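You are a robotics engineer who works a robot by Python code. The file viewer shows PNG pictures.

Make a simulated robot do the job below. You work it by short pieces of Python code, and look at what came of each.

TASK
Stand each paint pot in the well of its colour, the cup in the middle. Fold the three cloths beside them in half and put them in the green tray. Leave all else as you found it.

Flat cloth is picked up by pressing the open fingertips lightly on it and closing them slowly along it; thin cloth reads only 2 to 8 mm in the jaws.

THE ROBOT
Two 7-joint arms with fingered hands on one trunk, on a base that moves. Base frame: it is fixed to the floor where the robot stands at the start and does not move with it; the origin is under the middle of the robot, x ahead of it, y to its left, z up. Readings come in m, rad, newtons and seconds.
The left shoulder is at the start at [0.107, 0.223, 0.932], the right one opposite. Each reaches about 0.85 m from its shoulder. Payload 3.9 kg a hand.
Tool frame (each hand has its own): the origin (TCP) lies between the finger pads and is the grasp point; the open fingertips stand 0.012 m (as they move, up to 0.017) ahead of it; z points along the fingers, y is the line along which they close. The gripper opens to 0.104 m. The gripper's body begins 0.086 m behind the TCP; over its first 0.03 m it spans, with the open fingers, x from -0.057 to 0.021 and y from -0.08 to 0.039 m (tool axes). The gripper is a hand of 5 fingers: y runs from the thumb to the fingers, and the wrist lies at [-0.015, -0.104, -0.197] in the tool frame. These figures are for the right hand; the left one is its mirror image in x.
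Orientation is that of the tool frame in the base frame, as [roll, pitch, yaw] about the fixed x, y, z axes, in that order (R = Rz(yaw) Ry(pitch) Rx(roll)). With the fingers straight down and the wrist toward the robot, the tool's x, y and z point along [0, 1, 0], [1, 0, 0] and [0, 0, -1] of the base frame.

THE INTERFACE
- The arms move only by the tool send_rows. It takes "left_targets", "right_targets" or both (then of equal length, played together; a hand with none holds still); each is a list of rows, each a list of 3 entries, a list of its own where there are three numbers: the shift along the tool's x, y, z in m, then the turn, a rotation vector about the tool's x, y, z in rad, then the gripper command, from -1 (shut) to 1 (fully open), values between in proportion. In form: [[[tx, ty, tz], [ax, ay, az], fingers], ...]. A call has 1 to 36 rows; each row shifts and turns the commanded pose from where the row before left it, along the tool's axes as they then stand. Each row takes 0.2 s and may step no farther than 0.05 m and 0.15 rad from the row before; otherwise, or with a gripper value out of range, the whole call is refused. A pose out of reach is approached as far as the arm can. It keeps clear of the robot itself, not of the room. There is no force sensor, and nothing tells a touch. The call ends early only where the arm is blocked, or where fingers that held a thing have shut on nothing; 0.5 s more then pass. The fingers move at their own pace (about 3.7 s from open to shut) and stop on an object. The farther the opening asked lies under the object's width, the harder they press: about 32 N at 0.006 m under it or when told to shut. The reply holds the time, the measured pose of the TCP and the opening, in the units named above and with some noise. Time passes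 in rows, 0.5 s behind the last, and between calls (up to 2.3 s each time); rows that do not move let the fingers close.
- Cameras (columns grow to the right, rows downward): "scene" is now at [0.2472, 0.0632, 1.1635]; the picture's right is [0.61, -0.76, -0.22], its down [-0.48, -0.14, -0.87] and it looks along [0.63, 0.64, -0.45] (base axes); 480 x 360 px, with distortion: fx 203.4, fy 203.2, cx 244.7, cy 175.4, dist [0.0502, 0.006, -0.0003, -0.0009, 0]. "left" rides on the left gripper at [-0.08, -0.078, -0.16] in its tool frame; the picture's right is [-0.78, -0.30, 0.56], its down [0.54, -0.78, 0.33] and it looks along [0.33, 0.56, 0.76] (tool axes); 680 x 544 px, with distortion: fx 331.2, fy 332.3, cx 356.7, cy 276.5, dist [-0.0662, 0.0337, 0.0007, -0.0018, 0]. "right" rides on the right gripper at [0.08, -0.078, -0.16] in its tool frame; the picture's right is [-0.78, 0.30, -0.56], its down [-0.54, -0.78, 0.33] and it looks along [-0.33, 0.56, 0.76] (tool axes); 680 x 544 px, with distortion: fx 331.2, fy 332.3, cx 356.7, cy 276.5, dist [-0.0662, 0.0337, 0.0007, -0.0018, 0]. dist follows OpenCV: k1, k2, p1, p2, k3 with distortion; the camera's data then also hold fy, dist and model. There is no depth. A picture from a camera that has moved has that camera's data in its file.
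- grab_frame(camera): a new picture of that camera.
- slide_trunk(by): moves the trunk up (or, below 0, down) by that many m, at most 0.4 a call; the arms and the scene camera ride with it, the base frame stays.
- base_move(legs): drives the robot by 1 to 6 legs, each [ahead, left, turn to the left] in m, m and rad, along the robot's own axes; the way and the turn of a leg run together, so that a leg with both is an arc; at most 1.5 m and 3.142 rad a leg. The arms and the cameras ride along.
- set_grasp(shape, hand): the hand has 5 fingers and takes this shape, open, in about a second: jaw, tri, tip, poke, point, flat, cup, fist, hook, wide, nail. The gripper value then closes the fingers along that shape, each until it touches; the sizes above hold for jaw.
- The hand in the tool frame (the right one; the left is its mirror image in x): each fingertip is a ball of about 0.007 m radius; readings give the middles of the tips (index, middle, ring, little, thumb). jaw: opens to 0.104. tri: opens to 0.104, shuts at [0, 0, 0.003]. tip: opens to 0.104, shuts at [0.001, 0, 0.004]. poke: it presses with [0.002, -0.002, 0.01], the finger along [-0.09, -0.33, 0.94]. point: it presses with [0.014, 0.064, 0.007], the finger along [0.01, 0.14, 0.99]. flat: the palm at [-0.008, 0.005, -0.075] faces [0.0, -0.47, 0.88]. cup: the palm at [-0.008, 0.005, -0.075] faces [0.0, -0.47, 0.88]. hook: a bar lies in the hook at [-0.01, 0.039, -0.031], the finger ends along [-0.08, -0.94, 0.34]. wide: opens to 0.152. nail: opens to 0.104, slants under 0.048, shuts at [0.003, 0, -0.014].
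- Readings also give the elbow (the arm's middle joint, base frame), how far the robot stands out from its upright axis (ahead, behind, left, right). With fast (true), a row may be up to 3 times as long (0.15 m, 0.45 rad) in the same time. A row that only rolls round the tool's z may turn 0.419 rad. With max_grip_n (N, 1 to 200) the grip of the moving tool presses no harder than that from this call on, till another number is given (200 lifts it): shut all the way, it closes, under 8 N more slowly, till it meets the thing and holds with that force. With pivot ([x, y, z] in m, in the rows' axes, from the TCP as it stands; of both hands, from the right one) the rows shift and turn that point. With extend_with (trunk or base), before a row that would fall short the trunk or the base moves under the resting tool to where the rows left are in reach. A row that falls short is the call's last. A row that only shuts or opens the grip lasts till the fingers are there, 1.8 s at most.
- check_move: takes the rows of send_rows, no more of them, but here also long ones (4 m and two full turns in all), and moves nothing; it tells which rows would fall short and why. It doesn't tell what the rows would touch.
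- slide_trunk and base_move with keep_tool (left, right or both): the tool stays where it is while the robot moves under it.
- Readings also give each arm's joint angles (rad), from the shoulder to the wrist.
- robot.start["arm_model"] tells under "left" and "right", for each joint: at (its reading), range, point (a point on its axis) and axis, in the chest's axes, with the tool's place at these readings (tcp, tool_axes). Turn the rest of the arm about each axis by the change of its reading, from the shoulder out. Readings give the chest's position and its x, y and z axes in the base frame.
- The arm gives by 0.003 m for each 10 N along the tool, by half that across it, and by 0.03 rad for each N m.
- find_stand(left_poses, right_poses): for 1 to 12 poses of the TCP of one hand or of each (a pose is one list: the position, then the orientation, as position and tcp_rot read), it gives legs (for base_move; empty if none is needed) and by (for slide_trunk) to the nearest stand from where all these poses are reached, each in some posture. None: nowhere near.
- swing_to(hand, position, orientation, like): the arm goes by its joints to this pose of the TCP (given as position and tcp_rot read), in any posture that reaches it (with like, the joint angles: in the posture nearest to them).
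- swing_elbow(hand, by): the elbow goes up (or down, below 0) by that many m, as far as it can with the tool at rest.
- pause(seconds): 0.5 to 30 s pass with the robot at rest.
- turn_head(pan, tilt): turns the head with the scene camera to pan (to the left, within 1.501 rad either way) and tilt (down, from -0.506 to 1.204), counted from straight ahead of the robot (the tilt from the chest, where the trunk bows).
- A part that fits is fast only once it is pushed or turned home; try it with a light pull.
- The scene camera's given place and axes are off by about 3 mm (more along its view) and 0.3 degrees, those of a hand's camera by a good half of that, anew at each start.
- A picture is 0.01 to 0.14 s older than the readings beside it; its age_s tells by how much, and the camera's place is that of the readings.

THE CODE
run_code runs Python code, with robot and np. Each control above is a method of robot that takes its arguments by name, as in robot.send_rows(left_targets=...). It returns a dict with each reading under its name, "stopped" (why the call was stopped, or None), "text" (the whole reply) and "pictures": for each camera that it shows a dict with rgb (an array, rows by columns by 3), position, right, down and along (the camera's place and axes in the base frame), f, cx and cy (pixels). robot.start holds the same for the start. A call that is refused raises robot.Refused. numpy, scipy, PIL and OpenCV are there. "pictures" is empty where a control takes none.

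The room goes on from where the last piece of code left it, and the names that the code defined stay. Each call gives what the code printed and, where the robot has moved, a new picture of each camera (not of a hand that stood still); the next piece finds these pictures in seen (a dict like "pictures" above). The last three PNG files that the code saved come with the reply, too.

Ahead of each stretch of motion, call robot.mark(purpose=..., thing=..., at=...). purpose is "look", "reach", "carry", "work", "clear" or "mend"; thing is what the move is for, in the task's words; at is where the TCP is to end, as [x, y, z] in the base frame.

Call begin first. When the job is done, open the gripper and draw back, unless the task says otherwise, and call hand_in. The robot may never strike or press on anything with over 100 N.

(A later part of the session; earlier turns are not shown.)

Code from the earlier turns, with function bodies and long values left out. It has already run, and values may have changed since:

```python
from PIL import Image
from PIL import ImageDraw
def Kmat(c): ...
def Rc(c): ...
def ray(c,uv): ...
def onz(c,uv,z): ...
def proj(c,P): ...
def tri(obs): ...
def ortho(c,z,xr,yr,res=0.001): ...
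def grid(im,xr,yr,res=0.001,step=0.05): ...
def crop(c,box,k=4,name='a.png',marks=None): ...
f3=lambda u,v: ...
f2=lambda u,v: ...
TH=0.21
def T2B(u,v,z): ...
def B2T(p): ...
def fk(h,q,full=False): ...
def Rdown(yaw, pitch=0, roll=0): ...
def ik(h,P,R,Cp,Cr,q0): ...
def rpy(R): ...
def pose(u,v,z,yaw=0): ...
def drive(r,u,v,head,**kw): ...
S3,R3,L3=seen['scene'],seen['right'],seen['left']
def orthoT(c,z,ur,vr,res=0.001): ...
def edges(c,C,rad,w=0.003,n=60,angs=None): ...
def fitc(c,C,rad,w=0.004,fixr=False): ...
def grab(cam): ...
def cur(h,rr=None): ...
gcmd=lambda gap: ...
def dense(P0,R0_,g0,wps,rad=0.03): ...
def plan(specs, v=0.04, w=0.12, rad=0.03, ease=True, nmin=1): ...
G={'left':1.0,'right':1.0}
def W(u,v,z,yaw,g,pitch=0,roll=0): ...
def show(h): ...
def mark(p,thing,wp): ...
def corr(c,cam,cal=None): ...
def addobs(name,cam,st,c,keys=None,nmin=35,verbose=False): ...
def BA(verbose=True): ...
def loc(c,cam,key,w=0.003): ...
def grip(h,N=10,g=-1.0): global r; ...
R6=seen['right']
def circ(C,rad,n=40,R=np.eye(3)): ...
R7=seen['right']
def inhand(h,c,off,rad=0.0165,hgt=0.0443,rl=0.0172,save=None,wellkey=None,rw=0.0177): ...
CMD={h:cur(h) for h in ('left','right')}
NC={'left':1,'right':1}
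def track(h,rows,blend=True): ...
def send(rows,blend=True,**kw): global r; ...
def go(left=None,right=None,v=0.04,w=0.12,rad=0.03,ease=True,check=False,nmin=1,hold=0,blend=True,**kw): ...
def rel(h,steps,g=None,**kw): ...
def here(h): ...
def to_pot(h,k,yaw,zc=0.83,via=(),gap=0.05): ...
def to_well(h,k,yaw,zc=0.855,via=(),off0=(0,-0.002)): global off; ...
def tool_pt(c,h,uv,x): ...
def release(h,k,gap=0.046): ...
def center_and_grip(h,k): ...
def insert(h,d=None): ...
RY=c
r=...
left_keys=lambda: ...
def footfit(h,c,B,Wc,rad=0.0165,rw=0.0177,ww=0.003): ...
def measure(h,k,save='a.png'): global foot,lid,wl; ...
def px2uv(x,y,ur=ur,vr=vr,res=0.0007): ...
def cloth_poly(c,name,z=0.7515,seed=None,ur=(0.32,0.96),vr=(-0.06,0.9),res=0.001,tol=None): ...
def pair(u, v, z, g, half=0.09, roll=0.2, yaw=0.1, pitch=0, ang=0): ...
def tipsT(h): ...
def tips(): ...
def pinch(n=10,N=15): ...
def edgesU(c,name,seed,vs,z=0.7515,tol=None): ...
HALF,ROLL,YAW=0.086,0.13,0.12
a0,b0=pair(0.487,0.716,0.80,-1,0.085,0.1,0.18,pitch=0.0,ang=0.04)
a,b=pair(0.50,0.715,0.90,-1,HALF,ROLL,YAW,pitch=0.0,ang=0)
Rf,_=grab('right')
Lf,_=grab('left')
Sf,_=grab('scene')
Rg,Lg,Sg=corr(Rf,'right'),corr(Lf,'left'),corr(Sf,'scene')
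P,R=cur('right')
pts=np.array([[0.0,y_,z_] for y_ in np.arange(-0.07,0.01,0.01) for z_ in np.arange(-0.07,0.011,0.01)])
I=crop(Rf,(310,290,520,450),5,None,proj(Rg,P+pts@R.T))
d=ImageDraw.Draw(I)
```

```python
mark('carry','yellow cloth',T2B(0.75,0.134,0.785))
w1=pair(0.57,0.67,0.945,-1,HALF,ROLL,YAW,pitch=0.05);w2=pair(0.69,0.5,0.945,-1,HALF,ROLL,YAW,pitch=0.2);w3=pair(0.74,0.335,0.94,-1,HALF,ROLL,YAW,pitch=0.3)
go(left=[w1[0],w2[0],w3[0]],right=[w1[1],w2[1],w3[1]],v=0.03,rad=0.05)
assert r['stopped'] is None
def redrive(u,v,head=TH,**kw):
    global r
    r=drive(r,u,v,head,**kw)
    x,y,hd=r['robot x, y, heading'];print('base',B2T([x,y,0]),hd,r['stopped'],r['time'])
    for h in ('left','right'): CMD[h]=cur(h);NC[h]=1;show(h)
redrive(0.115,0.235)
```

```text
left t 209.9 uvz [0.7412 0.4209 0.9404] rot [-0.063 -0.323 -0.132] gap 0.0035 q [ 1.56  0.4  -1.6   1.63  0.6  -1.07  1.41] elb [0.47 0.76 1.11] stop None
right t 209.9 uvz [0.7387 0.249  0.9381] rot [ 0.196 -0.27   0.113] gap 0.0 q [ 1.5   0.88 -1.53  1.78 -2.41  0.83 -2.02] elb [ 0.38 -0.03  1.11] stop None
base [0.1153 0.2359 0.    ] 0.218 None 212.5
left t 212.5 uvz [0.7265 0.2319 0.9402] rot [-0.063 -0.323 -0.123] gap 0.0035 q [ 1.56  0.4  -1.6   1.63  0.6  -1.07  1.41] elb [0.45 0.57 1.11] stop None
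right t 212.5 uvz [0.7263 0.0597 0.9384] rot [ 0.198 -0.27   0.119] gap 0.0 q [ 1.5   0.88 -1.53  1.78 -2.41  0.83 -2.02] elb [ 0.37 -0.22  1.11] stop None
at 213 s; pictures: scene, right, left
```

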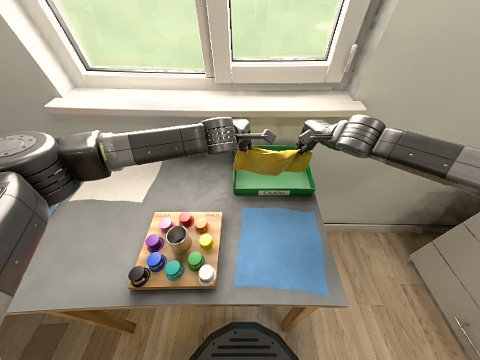

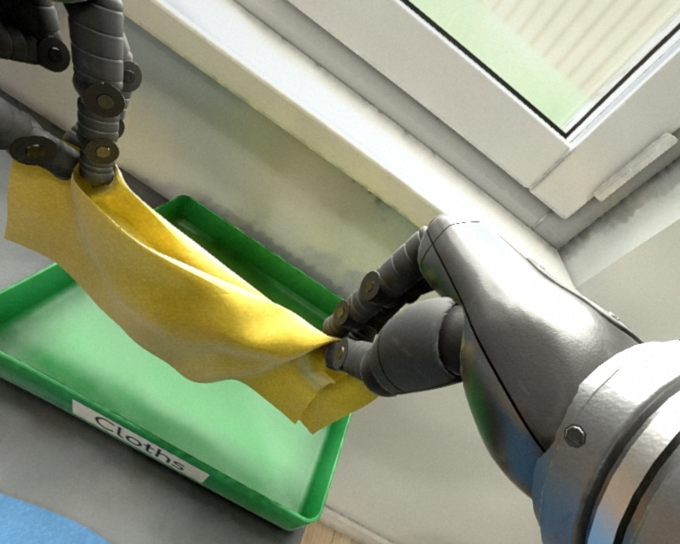

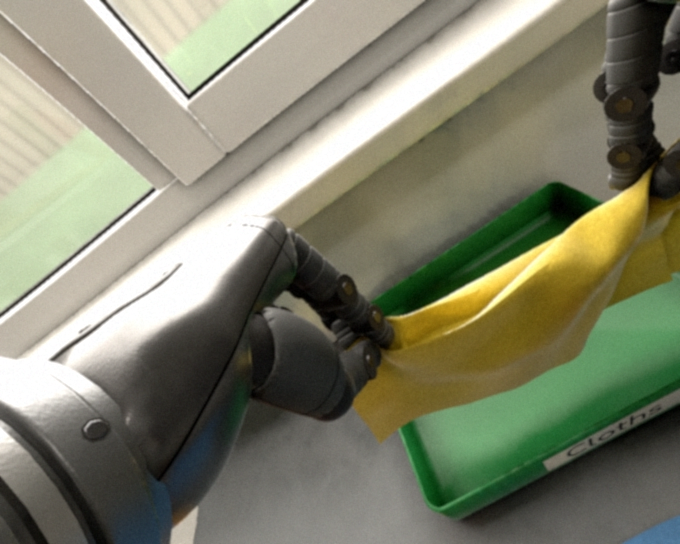

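```python
Rg,Lg,Sg=corr(seen['right'],'right'),corr(seen['left'],'left'),corr(seen['scene'],'scene')
for n,ob in (('near right',[(Rg,(296,422)),(Sg,(301,175))]),('near left',[(Lg,(381,441)),(Rg,(6,238))]),('tray FL',[(Lg,(441,507)),(Sg,(234.5,189))]),('tray BL',[(Rg,(183,196)),(corr(R6,'right'),(466,126))]),('tray BR',[(Lg,(555,183)),(corr(RY,'right'),(302,268))][:1]+[(corr(R7,'right'),(486,62))]),
   ('sill',[(corr(Lf,'left'),(139,113)),(corr(L3,'left'),(284,54))]),('sill2',[(corr(Lf,'left'),(123,97)),(corr(L3,'left'),(268,38))])):
    P_,e_=tri(ob);print(n,B2T(P_),e_)
ur2=(0.62,0.96);vr2=(-0.06,0.32)
Image.fromarray(np.hstack([np.array(grid(orthoT(cx_,0.794,ur2,vr2,0.0008),ur2,vr2,0.0008,0.02)) for cx_ in (Lg,Rg,Sg)])).save('b.png')
crop(seen['scene'],(220,130,330,205),10,'a.png')
VC=0.137
p=[pair(0.86,VC,0.905,-1,HALF,ROLL,YAW,pitch=0.4),pair(0.872,VC,0.872,-1,HALF,ROLL,YAW,pitch=0.4),pair(0.765,VC,0.782,-1,HALF,ROLL,YAW,pitch=0.45)]
go(left=[w_[0] for w_ in p],right=[w_[1] for w_ in p],v=0.02,rad=0.012,check=True)
```

```text
near right [0.7376 0.0319 0.7992] [4.4, 1.1]
near left [0.7201 0.2785 0.8442] [0.4, 0.6]
tray FL [0.6814 0.2711 0.7834] [0.8, 0.2]
tray BL [0.9075 0.2759 0.7933] [0.0, 0.1]
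tray BR [ 0.8946 -0.0162  0.7943] [12.5, 8.0]
sill [0.8743 0.9085 0.957 ] [0.8, 0.7]
sill2 [0.9013 0.9141 0.9733] [0.5, 0.4]
17 every row is in reach
left
at 213 s; pictures: scene, b.png, a.png
```

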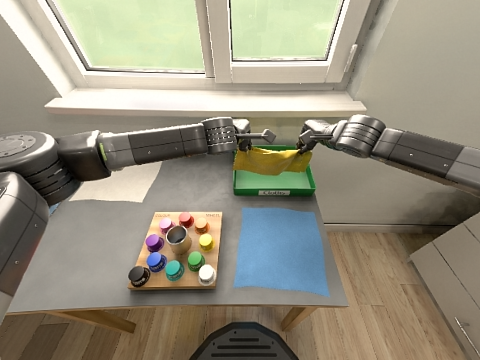

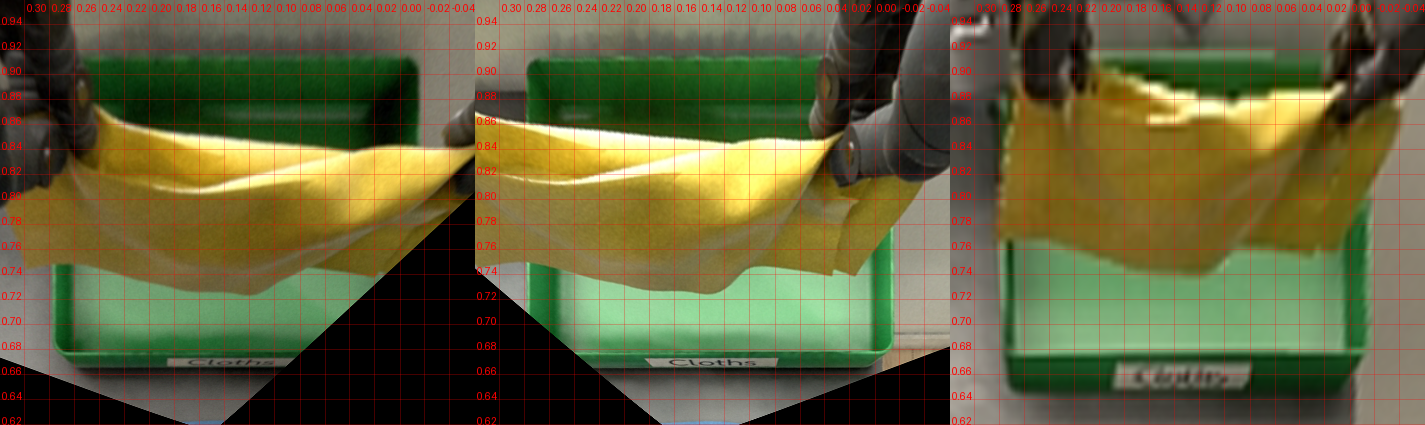

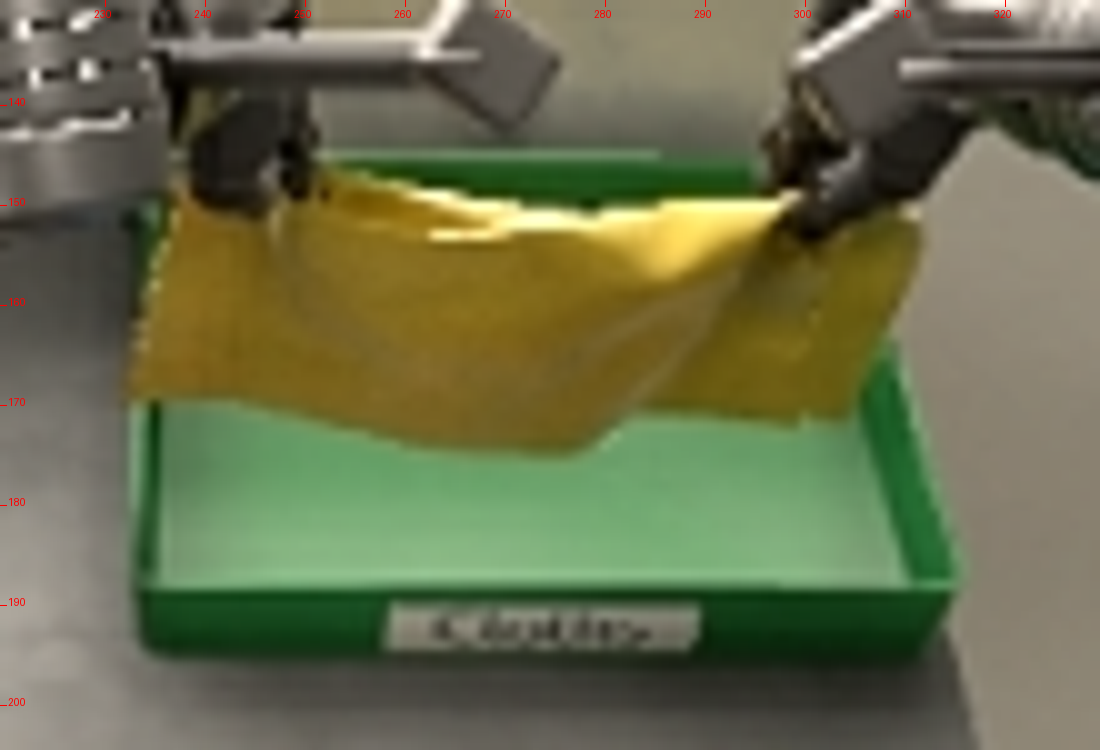

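```python
VC=0.132
mark('carry','yellow cloth',T2B(0.743,VC,0.78))
p=[pair(0.81,VC,0.925,-1,HALF,ROLL,YAW,pitch=0.5),pair(0.852,VC,0.893,-1,HALF,ROLL,YAW,pitch=0.55),pair(0.83,VC,0.862,-1,HALF,ROLL,YAW,pitch=0.55),pair(0.743,VC,0.78,-1,HALF,ROLL,YAW,pitch=0.45)]
go(left=[w_[0] for w_ in p],right=[w_[1] for w_ in p],v=0.014,rad=0.012)
```

```text
left t 217.8 uvz [0.7425 0.2193 0.7798] rot [-0.028 -0.471 -0.141] gap 0.0035 q [ 1.19  0.3  -1.64  1.38 -0.02 -0.87  1.67] elb [0.43 0.54 1.  ] stop None
right t 217.8 uvz [0.7432 0.0467 0.7803] rot [ 0.221 -0.414  0.107] gap 0.0 q [ 0.6   0.59 -0.69  1.54 -2.86  0.61 -2.46] elb [ 0.3  -0.16  0.91] stop None
at 218 s; pictures: scene, right, left
```

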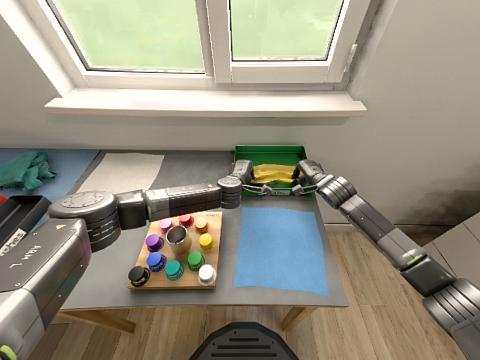

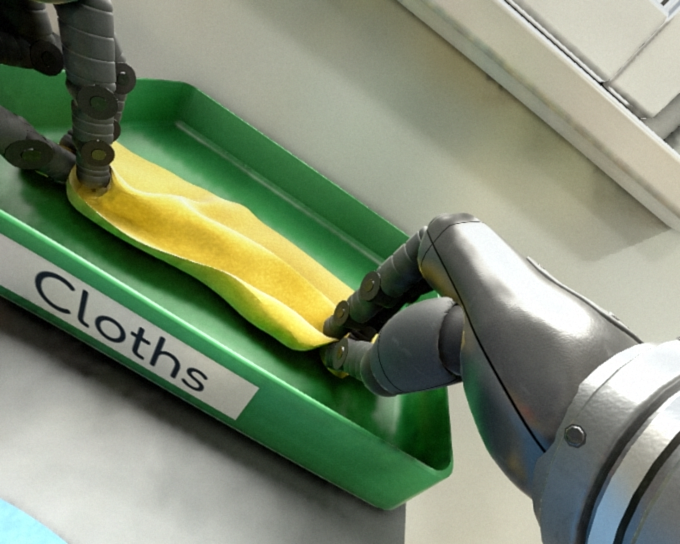

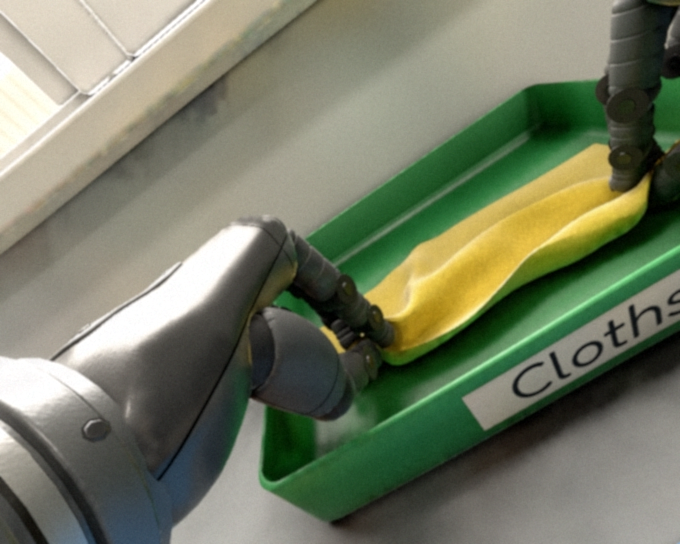

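```python
mark('clear','yellow cloth',T2B(0.70,VC,0.86))
g=gcmd(0.026)
rows=[[[0,0,0],[0,0,0],g]]
send({'left_targets':rows,'right_targets':rows},False)
p=[pair(0.743,VC,0.81,g,HALF,ROLL,YAW,pitch=0.45),pair(0.715,VC,0.86,g,HALF,ROLL,YAW,pitch=0.3)]
go(left=[w_[0] for w_ in p],right=[w_[1] for w_ in p],v=0.015,rad=0.015)
def trayview(z=0.757,name='b.png',fr=None):
    global Rg,Lg,Sg
    Rg,Lg,Sg=[corr(grab(k)[0],k) for k in ('right','left','scene')]
    ur2=(0.66,0.93);vr2=(-0.03,0.30)
    Image.fromarray(np.hstack([np.array(grid(orthoT(cx_,z,ur2,vr2,0.0007),ur2,vr2,0.0007,0.02)) for cx_ in (Lg,Rg,Sg)])).save(name)
trayview()
```

```text
left t 220.7 uvz [0.7429 0.2195 0.7801] rot [-0.028 -0.471 -0.141] gap 0.0253 q [ 1.19  0.3  -1.64  1.38 -0.01 -0.87  1.67] elb [0.43 0.54 1.  ] stop None
right t 220.7 uvz [0.7431 0.0466 0.7801] rot [ 0.221 -0.414  0.107] gap 0.027 q [ 0.6   0.6  -0.69  1.54 -2.86  0.61 -2.46] elb [ 0.3  -0.16  0.91] stop None
left t 222.7 uvz [0.7145 0.2189 0.8605] rot [-0.063 -0.316 -0.128] gap 0.0253 q [ 1.37  0.36 -1.59  1.59  0.4  -1.05  1.46] elb [0.45 0.56 1.05] stop None
right t 222.7 uvz [0.7146 0.0472 0.8605] rot [ 0.19  -0.269  0.114] gap 0.027 q [ 0.76  0.7  -0.71  1.76 -2.62  0.98 -2.47] elb [ 0.32 -0.19  0.95] stop None
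at 223 s; pictures: scene, right, left, b.png
```

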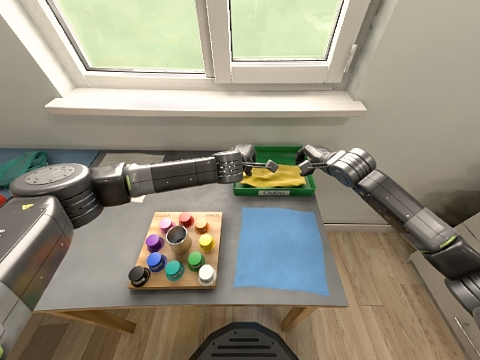

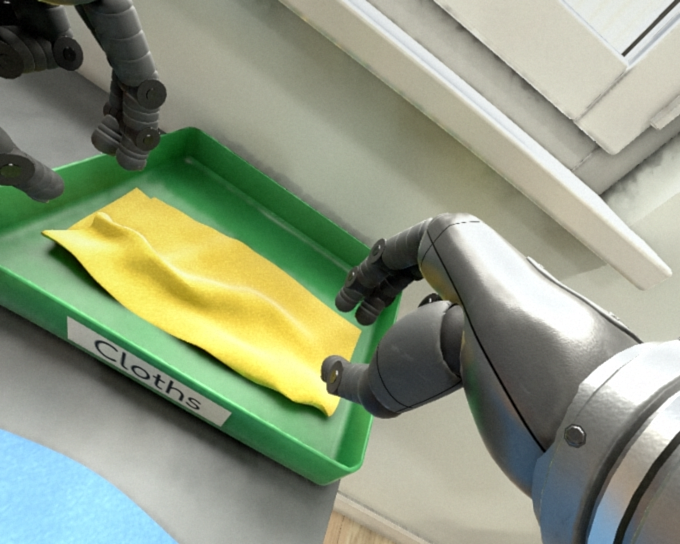

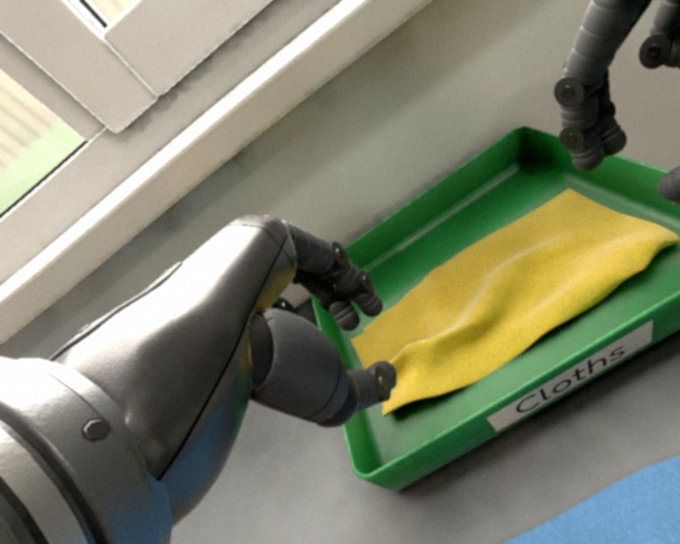

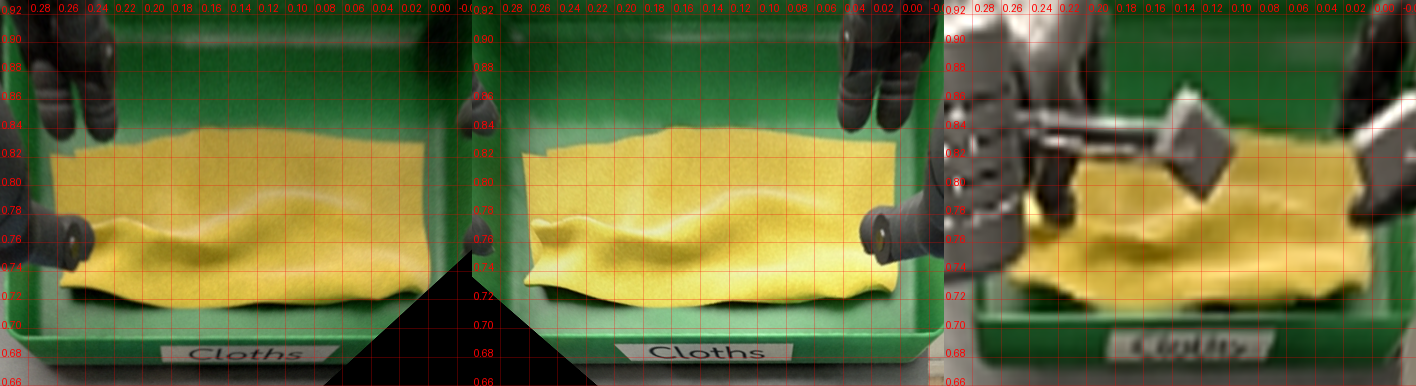

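```python
Q=cloth_poly(Sg,'blue',seed=(0.5,0.13));cs_=np.array([Q[(Q@d).argmax()] for d in ((-1,-1),(-1,1),(1,1),(1,-1))]);print(cs_,Q.mean(0))
print(edgesU(Sg,'blue',(0.5,0.13),(0.045,0.13,0.22)))
cu_,cv_,ang=0.4965,0.131,-0.078
HALF,ROLL,YAW=0.087,0.06,0.15
g=gcmd(0.07);G['left']=G['right']=g
mark('reach','blue cloth',T2B(cu_,cv_,0.7625))
p=[pair(0.6,cv_,0.85,g,HALF,0.1,YAW,pitch=0.12,ang=ang/2),pair(cu_,cv_,0.805,g,HALF,ROLL,YAW,pitch=0.012,ang=ang),pair(cu_,cv_,0.768,g,HALF,ROLL,YAW,pitch=0.012,ang=ang)]
go(left=[w_[0] for w_ in p],right=[w_[1] for w_ in p],v=0.028,rad=0.025,max_grip_n=25);tips()
```

```text
[[0.361 0.019]
 [0.378 0.264]
 [0.625 0.244]
 [0.609 0.001]] [0.4974 0.1289]
[0.364 0.613 0.373 0.627 0.38  0.626]
left t 226.0 uvz [0.5042 0.2186 0.768 ] rot [-0.055 -0.02  -0.231] gap 0.0715 q [ 1.23  0.39 -1.76  2.03  0.41 -1.37  1.6 ] elb [0.43 0.57 1.01] stop None
right t 226.0 uvz [0.4898 0.0448 0.7682] rot [ 0.062 -0.001  0.073] gap 0.0685 q [ 0.33  0.93 -0.78  2.3  -2.83  1.27 -2.12] elb [ 0.21 -0.24  0.94] stop None
left cmd [0.5035 0.2179 0.768 ] tips [0.5433 0.2001 0.765  0.547  0.2171 0.7646 0.4623 0.2289 0.7642]
right cmd [0.4897 0.0444 0.7681] tips [0.5306 0.0562 0.7652 0.5319 0.04   0.7644 0.4468 0.0415 0.7653]
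at 226 s; pictures: scene, right, left
```

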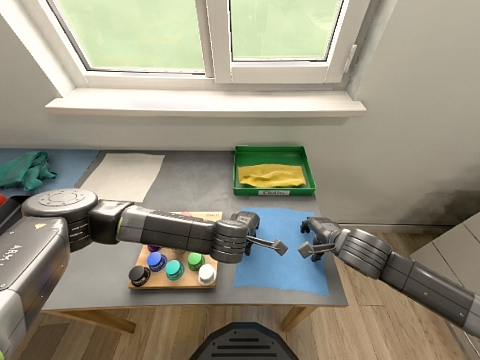

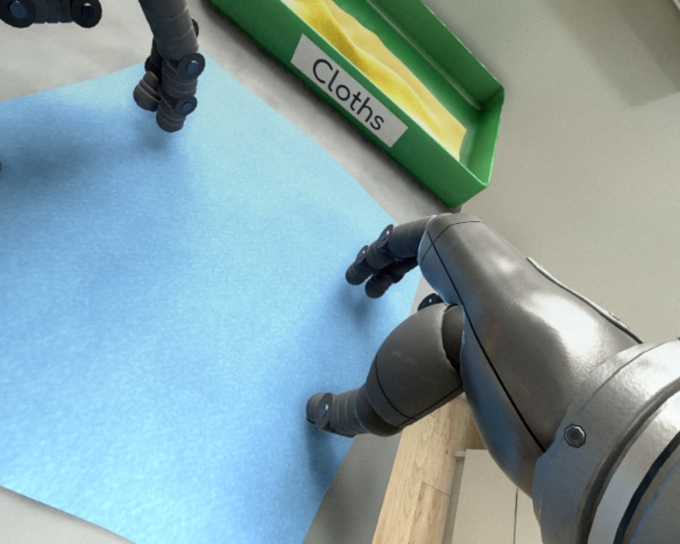

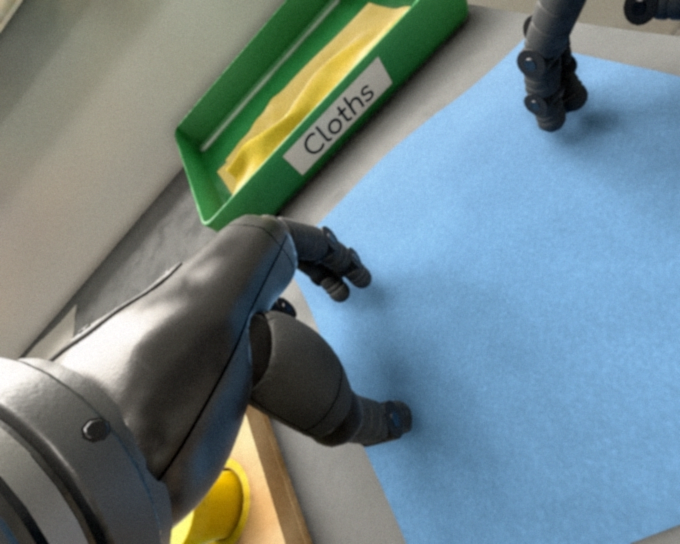

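```python
def rel2(dl,dr,n=2,g=None,**kw):
    rows={}
    for h,d in (('left',dl),('right',dr)):
        P,R=CMD[h];rows[h+'_targets']=[[[float(a) for a in R.T@T2B(*d)/n],[0,0,0],G[h] if g is None else g]]*n
    return send(rows,False,**kw)
def touch(zt=0.7585):
    d=[zt-tipsT(h)[:,2].mean() for h in ('left','right')];print(d)
    rel2((0,0,d[0]),(0,0,d[1]));tips()
touch()
mark('work','blue cloth',T2B(cu_,cv_,0.7625))
rows=[[[0,0,0],[0,0,0],-1.0]]
send({'left_targets':rows,'right_targets':rows},False,max_grip_n=25);tips()
```

```text
[np.float64(-0.006081957374907132), np.float64(-0.0064497453297510665)]
left t 226.8 uvz [0.5042 0.2184 0.7626] rot [-0.055 -0.02  -0.231] gap 0.0715 q [ 1.22  0.39 -1.76  2.02  0.4  -1.36  1.6 ] elb [0.43 0.57 1.01] stop None
right t 226.8 uvz [0.4908 0.0448 0.7631] rot [ 0.063 -0.003  0.073] gap 0.0685 q [ 0.32  0.92 -0.78  2.29 -2.84  1.25 -2.12] elb [ 0.21 -0.24  0.94] stop None
left cmd [0.5035 0.2179 0.7619] tips [0.5432 0.1999 0.7596 0.5469 0.217  0.7592 0.4623 0.2287 0.7588]
right cmd [0.4897 0.0444 0.7616] tips [0.5316 0.0562 0.7602 0.5329 0.0399 0.7594 0.4478 0.0415 0.7601]
left t 232.4 uvz [0.5043 0.2182 0.7627] rot [-0.055 -0.02  -0.231] gap 0.0 q [ 1.22  0.39 -1.76  2.02  0.4  -1.36  1.6 ] elb [0.43 0.57 1.01] stop None
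right t 232.4 uvz [0.4902 0.0444 0.7623] rot [0.062 0.    0.073] gap 0.0 q [ 0.32  0.92 -0.78  2.29 -2.84  1.25 -2.12] elb [ 0.21 -0.24  0.94] stop None
left cmd [0.5035 0.2179 0.7619] tips [0.507  0.2074 0.7582 0.5091 0.2267 0.7593 0.5027 0.2169 0.7614]
right cmd [0.4897 0.0444 0.7616] tips [0.4907 0.0542 0.7588 0.4906 0.0346 0.7594 0.4898 0.0446 0.7593]
at 232 s; pictures: scene, right, left
```

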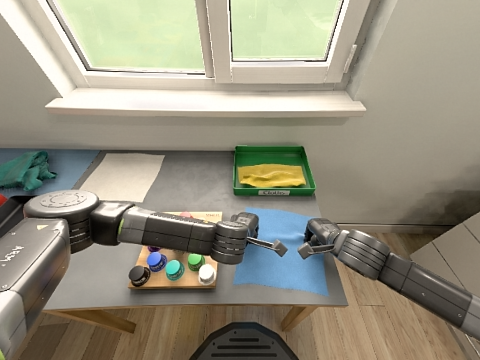

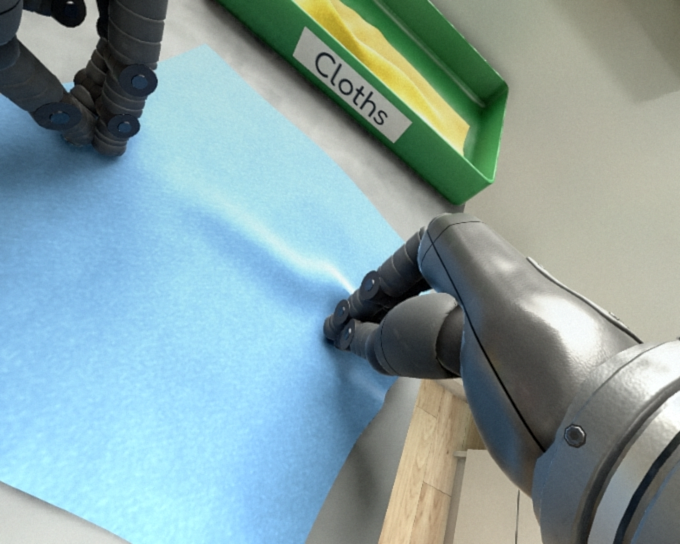

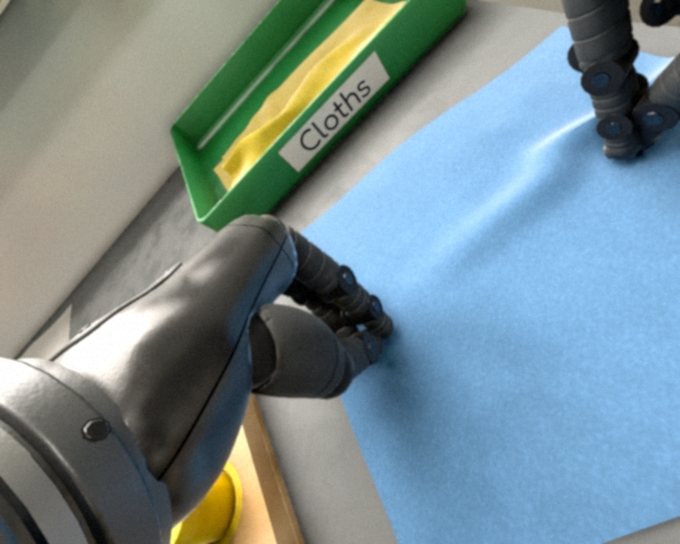

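```python
Rh,Lh,Sh=[corr(grab(k)[0],k) for k in ('right','left','scene')]
vsb=(0.03,0.045,0.09,0.13,0.18,0.22)
print(edgesU(Sg,'blue',(0.42,0.13),vsb));print(edgesU(Sh,'blue',(0.42,0.13),vsb))
ur2=(0.33,0.67);vr2=(-0.03,0.29)
Image.fromarray(np.hstack([np.array(grid(orthoT(cx_,0.7515,ur2,vr2,0.0007),ur2,vr2,0.0007,0.02)) for cx_ in (Lh,Rh,Sh)])).save('c.png')
crop(Rh,(0,60,220,220),5,'a.png');crop(Lh,(480,30,680,200),5,'b.png')
```

```text
[0.361 0.612 0.364 0.613 0.371 0.623 0.373 0.627 0.378 0.626 0.38  0.626]
[0.36  0.594 0.364 0.598 0.372 0.612 0.375 0.619 0.381 0.622 0.385 0.627]
at 232 s; pictures: c.png, a.png, b.png
```

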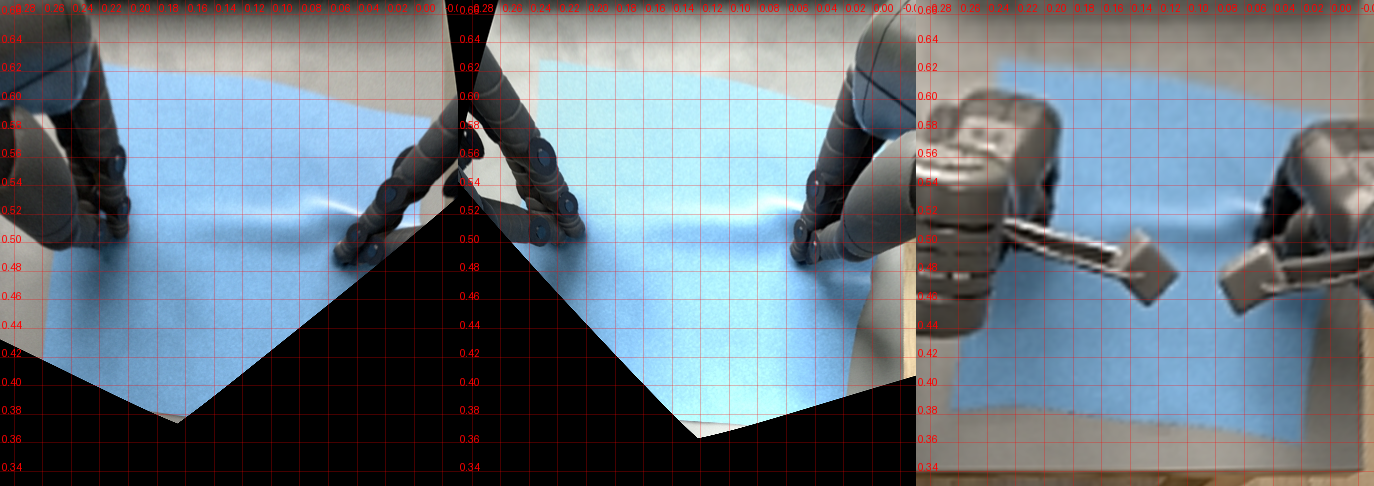

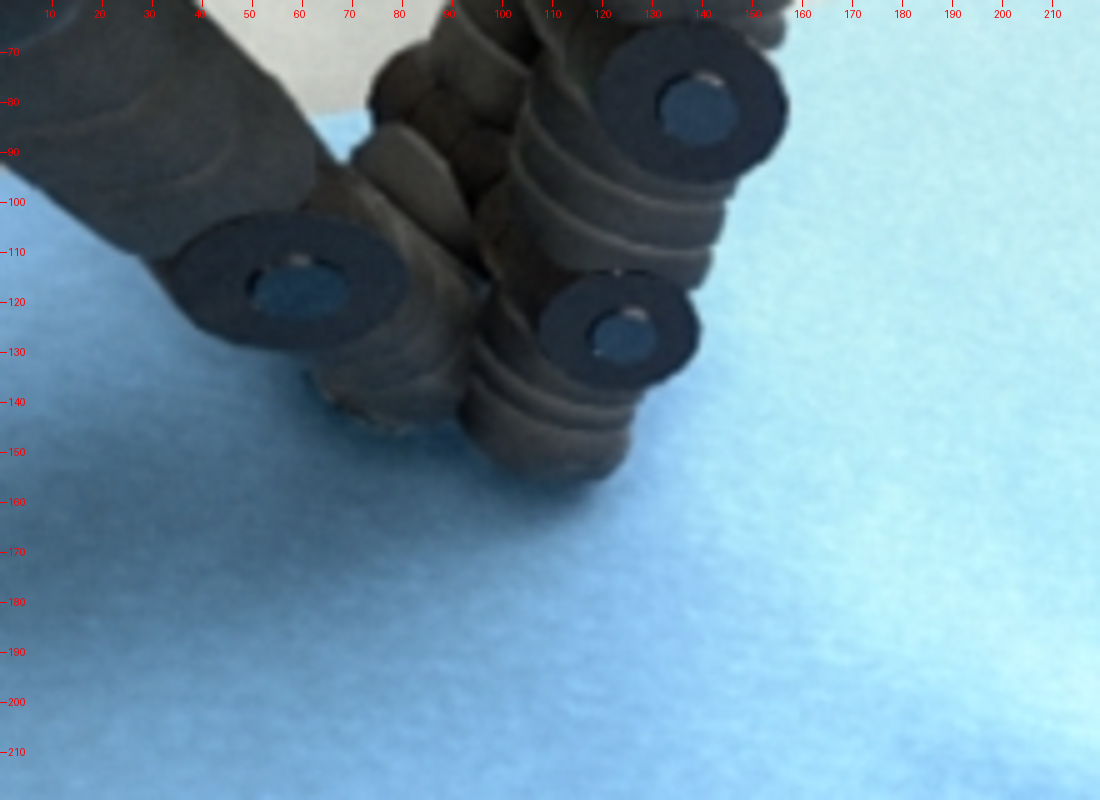

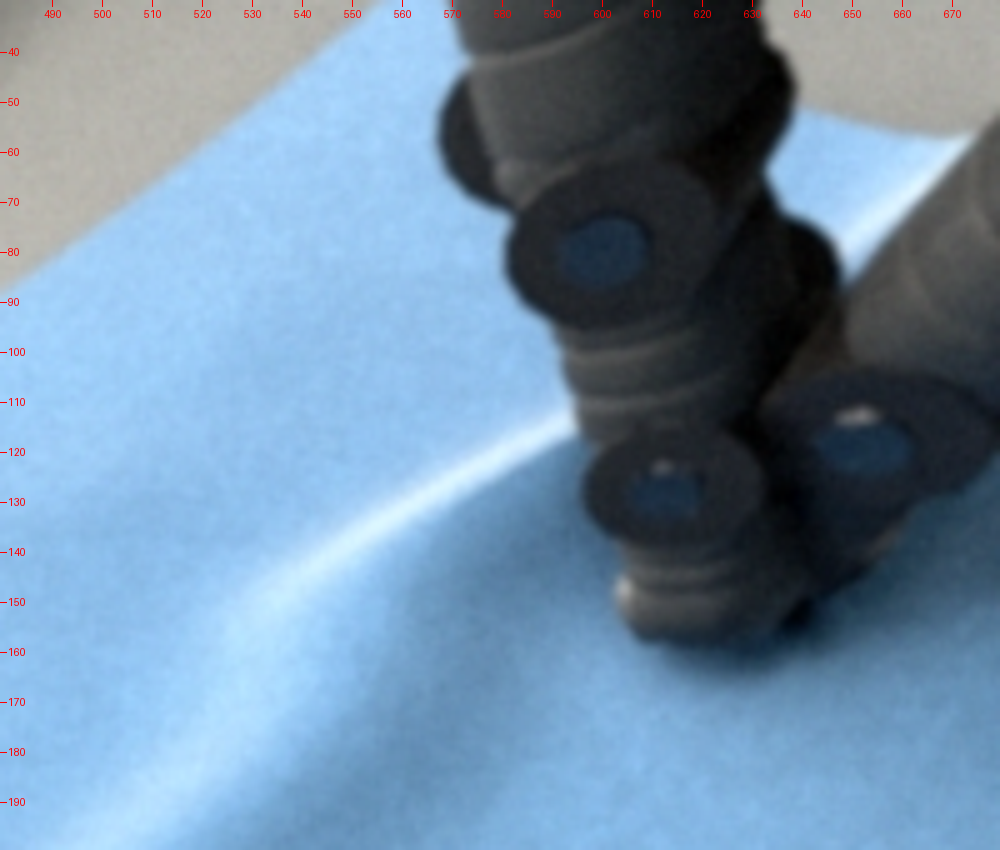

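```python
g=gcmd(0.09)
mark('mend','blue cloth',T2B(0.493,cv_,0.76))
def LW(z,g,u=0.506,v=0.217): return W(u,v,z,-0.2,g,-0.008,-0.04)
def RW(z,g,u=0.482,v=0.044): return W(u,v,z,0.1,g,-0.008,0.04)
a,b=LW(0.76,g),RW(0.76,g);print(np.linalg.norm(b[0]+b[1]@[0.08,-0.078,-0.16]-a[0]-a[1]@[-0.08,-0.078,-0.16]))
rel2((0,0,0.008),(0,0,0.008),n=1,g=gcmd(0.015))
G['left']=G['right']=g
go(left=[LW(0.778,g)],right=[RW(0.778,g)],v=0.004,blend=False,hold=9,max_grip_n=200);tips()
go(left=[LW(0.7598,g)],right=[RW(0.7598,g)],v=0.006,blend=False);tips()
print(r['left_fingertips'],r['right_fingertips'])
```

```text
0.05371324914179102
left t 233.1 uvz [0.5042 0.2183 0.7701] rot [-0.056 -0.021 -0.231] gap 0.0138 q [ 1.24  0.39 -1.76  2.04  0.42 -1.36  1.61] elb [0.43 0.57 1.01] stop None
right t 233.1 uvz [0.49   0.0448 0.7701] rot [ 0.062 -0.001  0.073] gap 0.0105 q [ 0.34  0.93 -0.78  2.3  -2.82  1.28 -2.12] elb [ 0.22 -0.24  0.94] stop None
left t 236.3 uvz [0.5065 0.2169 0.7784] rot [-0.041  0.002 -0.198] gap 0.093 q [ 1.25  0.36 -1.74  2.02  0.47 -1.42  1.61] elb [0.43 0.56 1.02] stop None
right t 236.3 uvz [0.4831 0.0445 0.7784] rot [0.036 0.013 0.099] gap 0.0925 q [ 0.36  0.94 -0.78  2.34 -2.79  1.32 -2.14] elb [ 0.22 -0.24  0.94] stop None
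left cmd [0.506 0.217 0.778] tips [0.5556 0.1978 0.7739 0.5599 0.2153 0.7737 0.4546 0.2271 0.7758]
right cmd [0.482 0.044 0.778] tips [0.5338 0.059  0.7747 0.5376 0.0415 0.7736 0.4301 0.0394 0.776 ]
left t 237.8 uvz [0.5065 0.2172 0.7625] rot [-0.039 -0.007 -0.198] gap 0.0927 q [ 1.22  0.36 -1.76  2.    0.42 -1.4   1.62] elb [0.43 0.56 1.01] stop None
right t 237.8 uvz [0.4832 0.0441 0.7625] rot [0.038 0.002 0.097] gap 0.0917 q [ 0.33  0.93 -0.8   2.3  -2.84  1.27 -2.14] elb [ 0.21 -0.24  0.94] stop None
left cmd [0.506  0.217  0.7598] tips [0.5556 0.1981 0.7585 0.5599 0.2156 0.7583 0.4546 0.2274 0.7594]
right cmd [0.482  0.044  0.7598] tips [0.534  0.0586 0.7593 0.5356 0.0397 0.7584 0.4303 0.0392 0.7595]
[[-0.0089, 0.0519, 0.0043], [0.0091, 0.0527, 0.0038], [0.025, -0.0068, -0.0545], [0.0372, -0.0081, -0.0621], [-0.0001, -0.0529, 0.0032]] [[0.0093, 0.0519, 0.0038], [-0.0097, 0.0517, 0.004], [-0.0244, -0.0075, -0.0551], [-0.0376, -0.0082, -0.0608], [0.0001, -0.0532, 0.0027]]
at 238 s; pictures: scene, right, left
```

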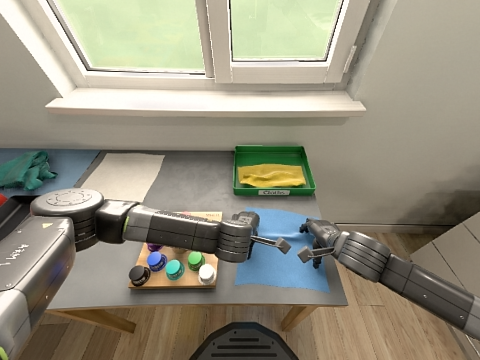

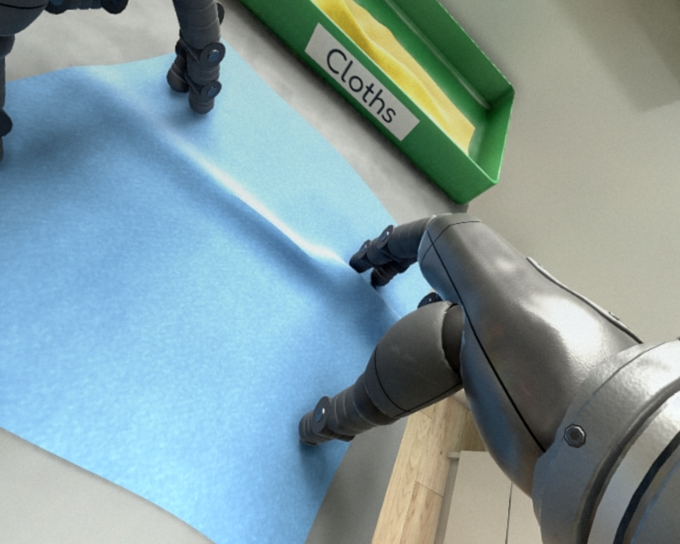

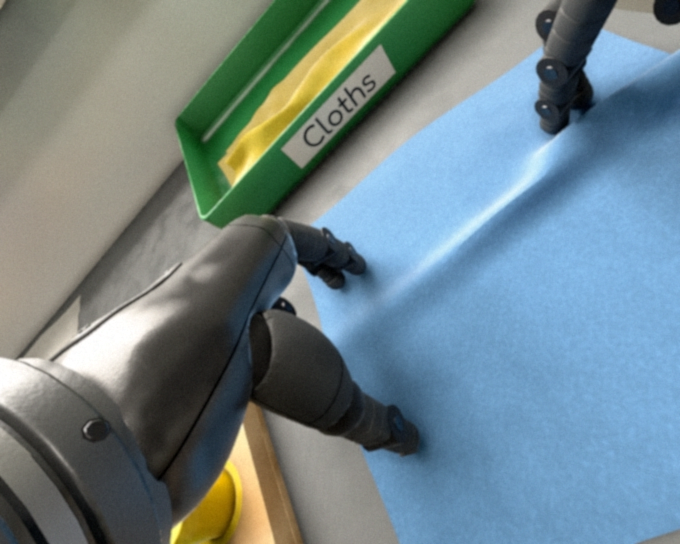

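```python
mark('work','blue cloth',T2B(0.45,cv_,0.76))
def sweep(n=16,step=0.0028,hands=('left','right')):
    rows={}
    for h in hands:
        P,R=CMD[h];d=-R[:,1].copy();d[2]=0;d/=np.linalg.norm(d)
        rows[h+'_targets']=[[[float(a) for a in R.T@d*step],[0,0,0],-1.0]]*n
    send(rows,False);tips()
sweep()
```

```text
resync [0.025  0.0002 0.0026]
left t 240.2 uvz [0.4866 0.2209 0.7624] rot [-0.037 -0.006 -0.201] gap 0.0488 q [ 1.22  0.37 -1.78  2.06  0.4  -1.44  1.66] elb [0.43 0.56 1.01] stop stopped in row 8 (right hand): the held thing left the tool; the commanded pose is now the measured one
resync [0.0247 0.0078 0.0034]
right t 240.2 uvz [0.4632 0.042  0.7632] rot [0.038 0.015 0.099] gap 0.006 q [ 0.35  1.   -0.88  2.36 -2.86  1.26 -2.05] elb [ 0.21 -0.25  0.96] stop stopped in row 8 (right hand): the held thing left the tool; the commanded pose is now the measured one
left cmd [0.4866 0.2209 0.7624] tips [0.5047 0.2075 0.7588 0.5349 0.219  0.7584 0.458  0.2261 0.76  ]
right cmd [0.4632 0.042  0.7632] tips [0.4725 0.0511 0.7611 0.4598 0.031  0.7664 0.4704 0.0435 0.7677]
at 240 s; pictures: scene, right, left
```

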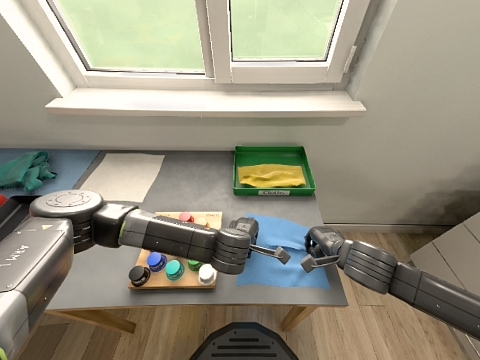

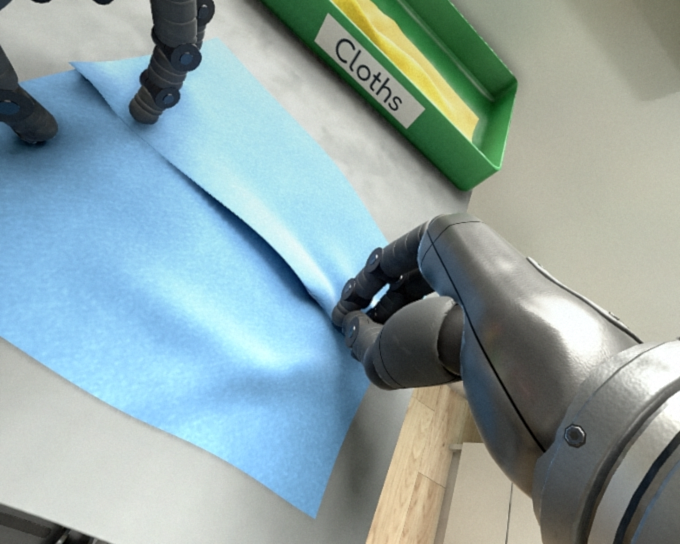

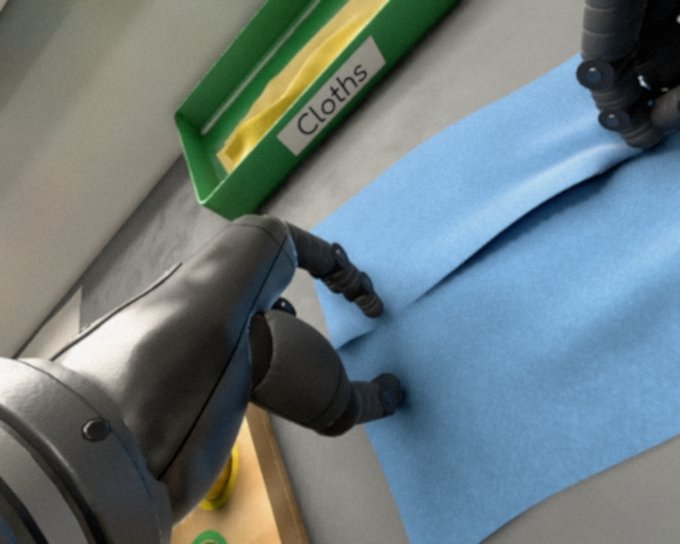

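```python
Rh,Lh,Sh=[corr(grab(k)[0],k) for k in ('right','left','scene')]
print(edgesU(Sh,'blue',(0.42,0.13),vsb))
ur2=(0.33,0.67);vr2=(-0.03,0.29)
Image.fromarray(np.hstack([np.array(grid(orthoT(cx_,0.7525,ur2,vr2,0.0007),ur2,vr2,0.0007,0.02)) for cx_ in (Lh,Rh,Sh)])).save('c.png')
Image.fromarray(Rh['rgb']).crop((0,20,460,540)).resize((1150,1300),Image.BICUBIC).save('a.png');crop(Lh,(300,30,680,440),3,'b.png')
```

```text
[0.377 0.551 0.379 0.557 0.38  0.577 0.379 0.588 0.383 0.595 0.385 0.603]
at 240 s; pictures: c.png, a.png, b.png
```

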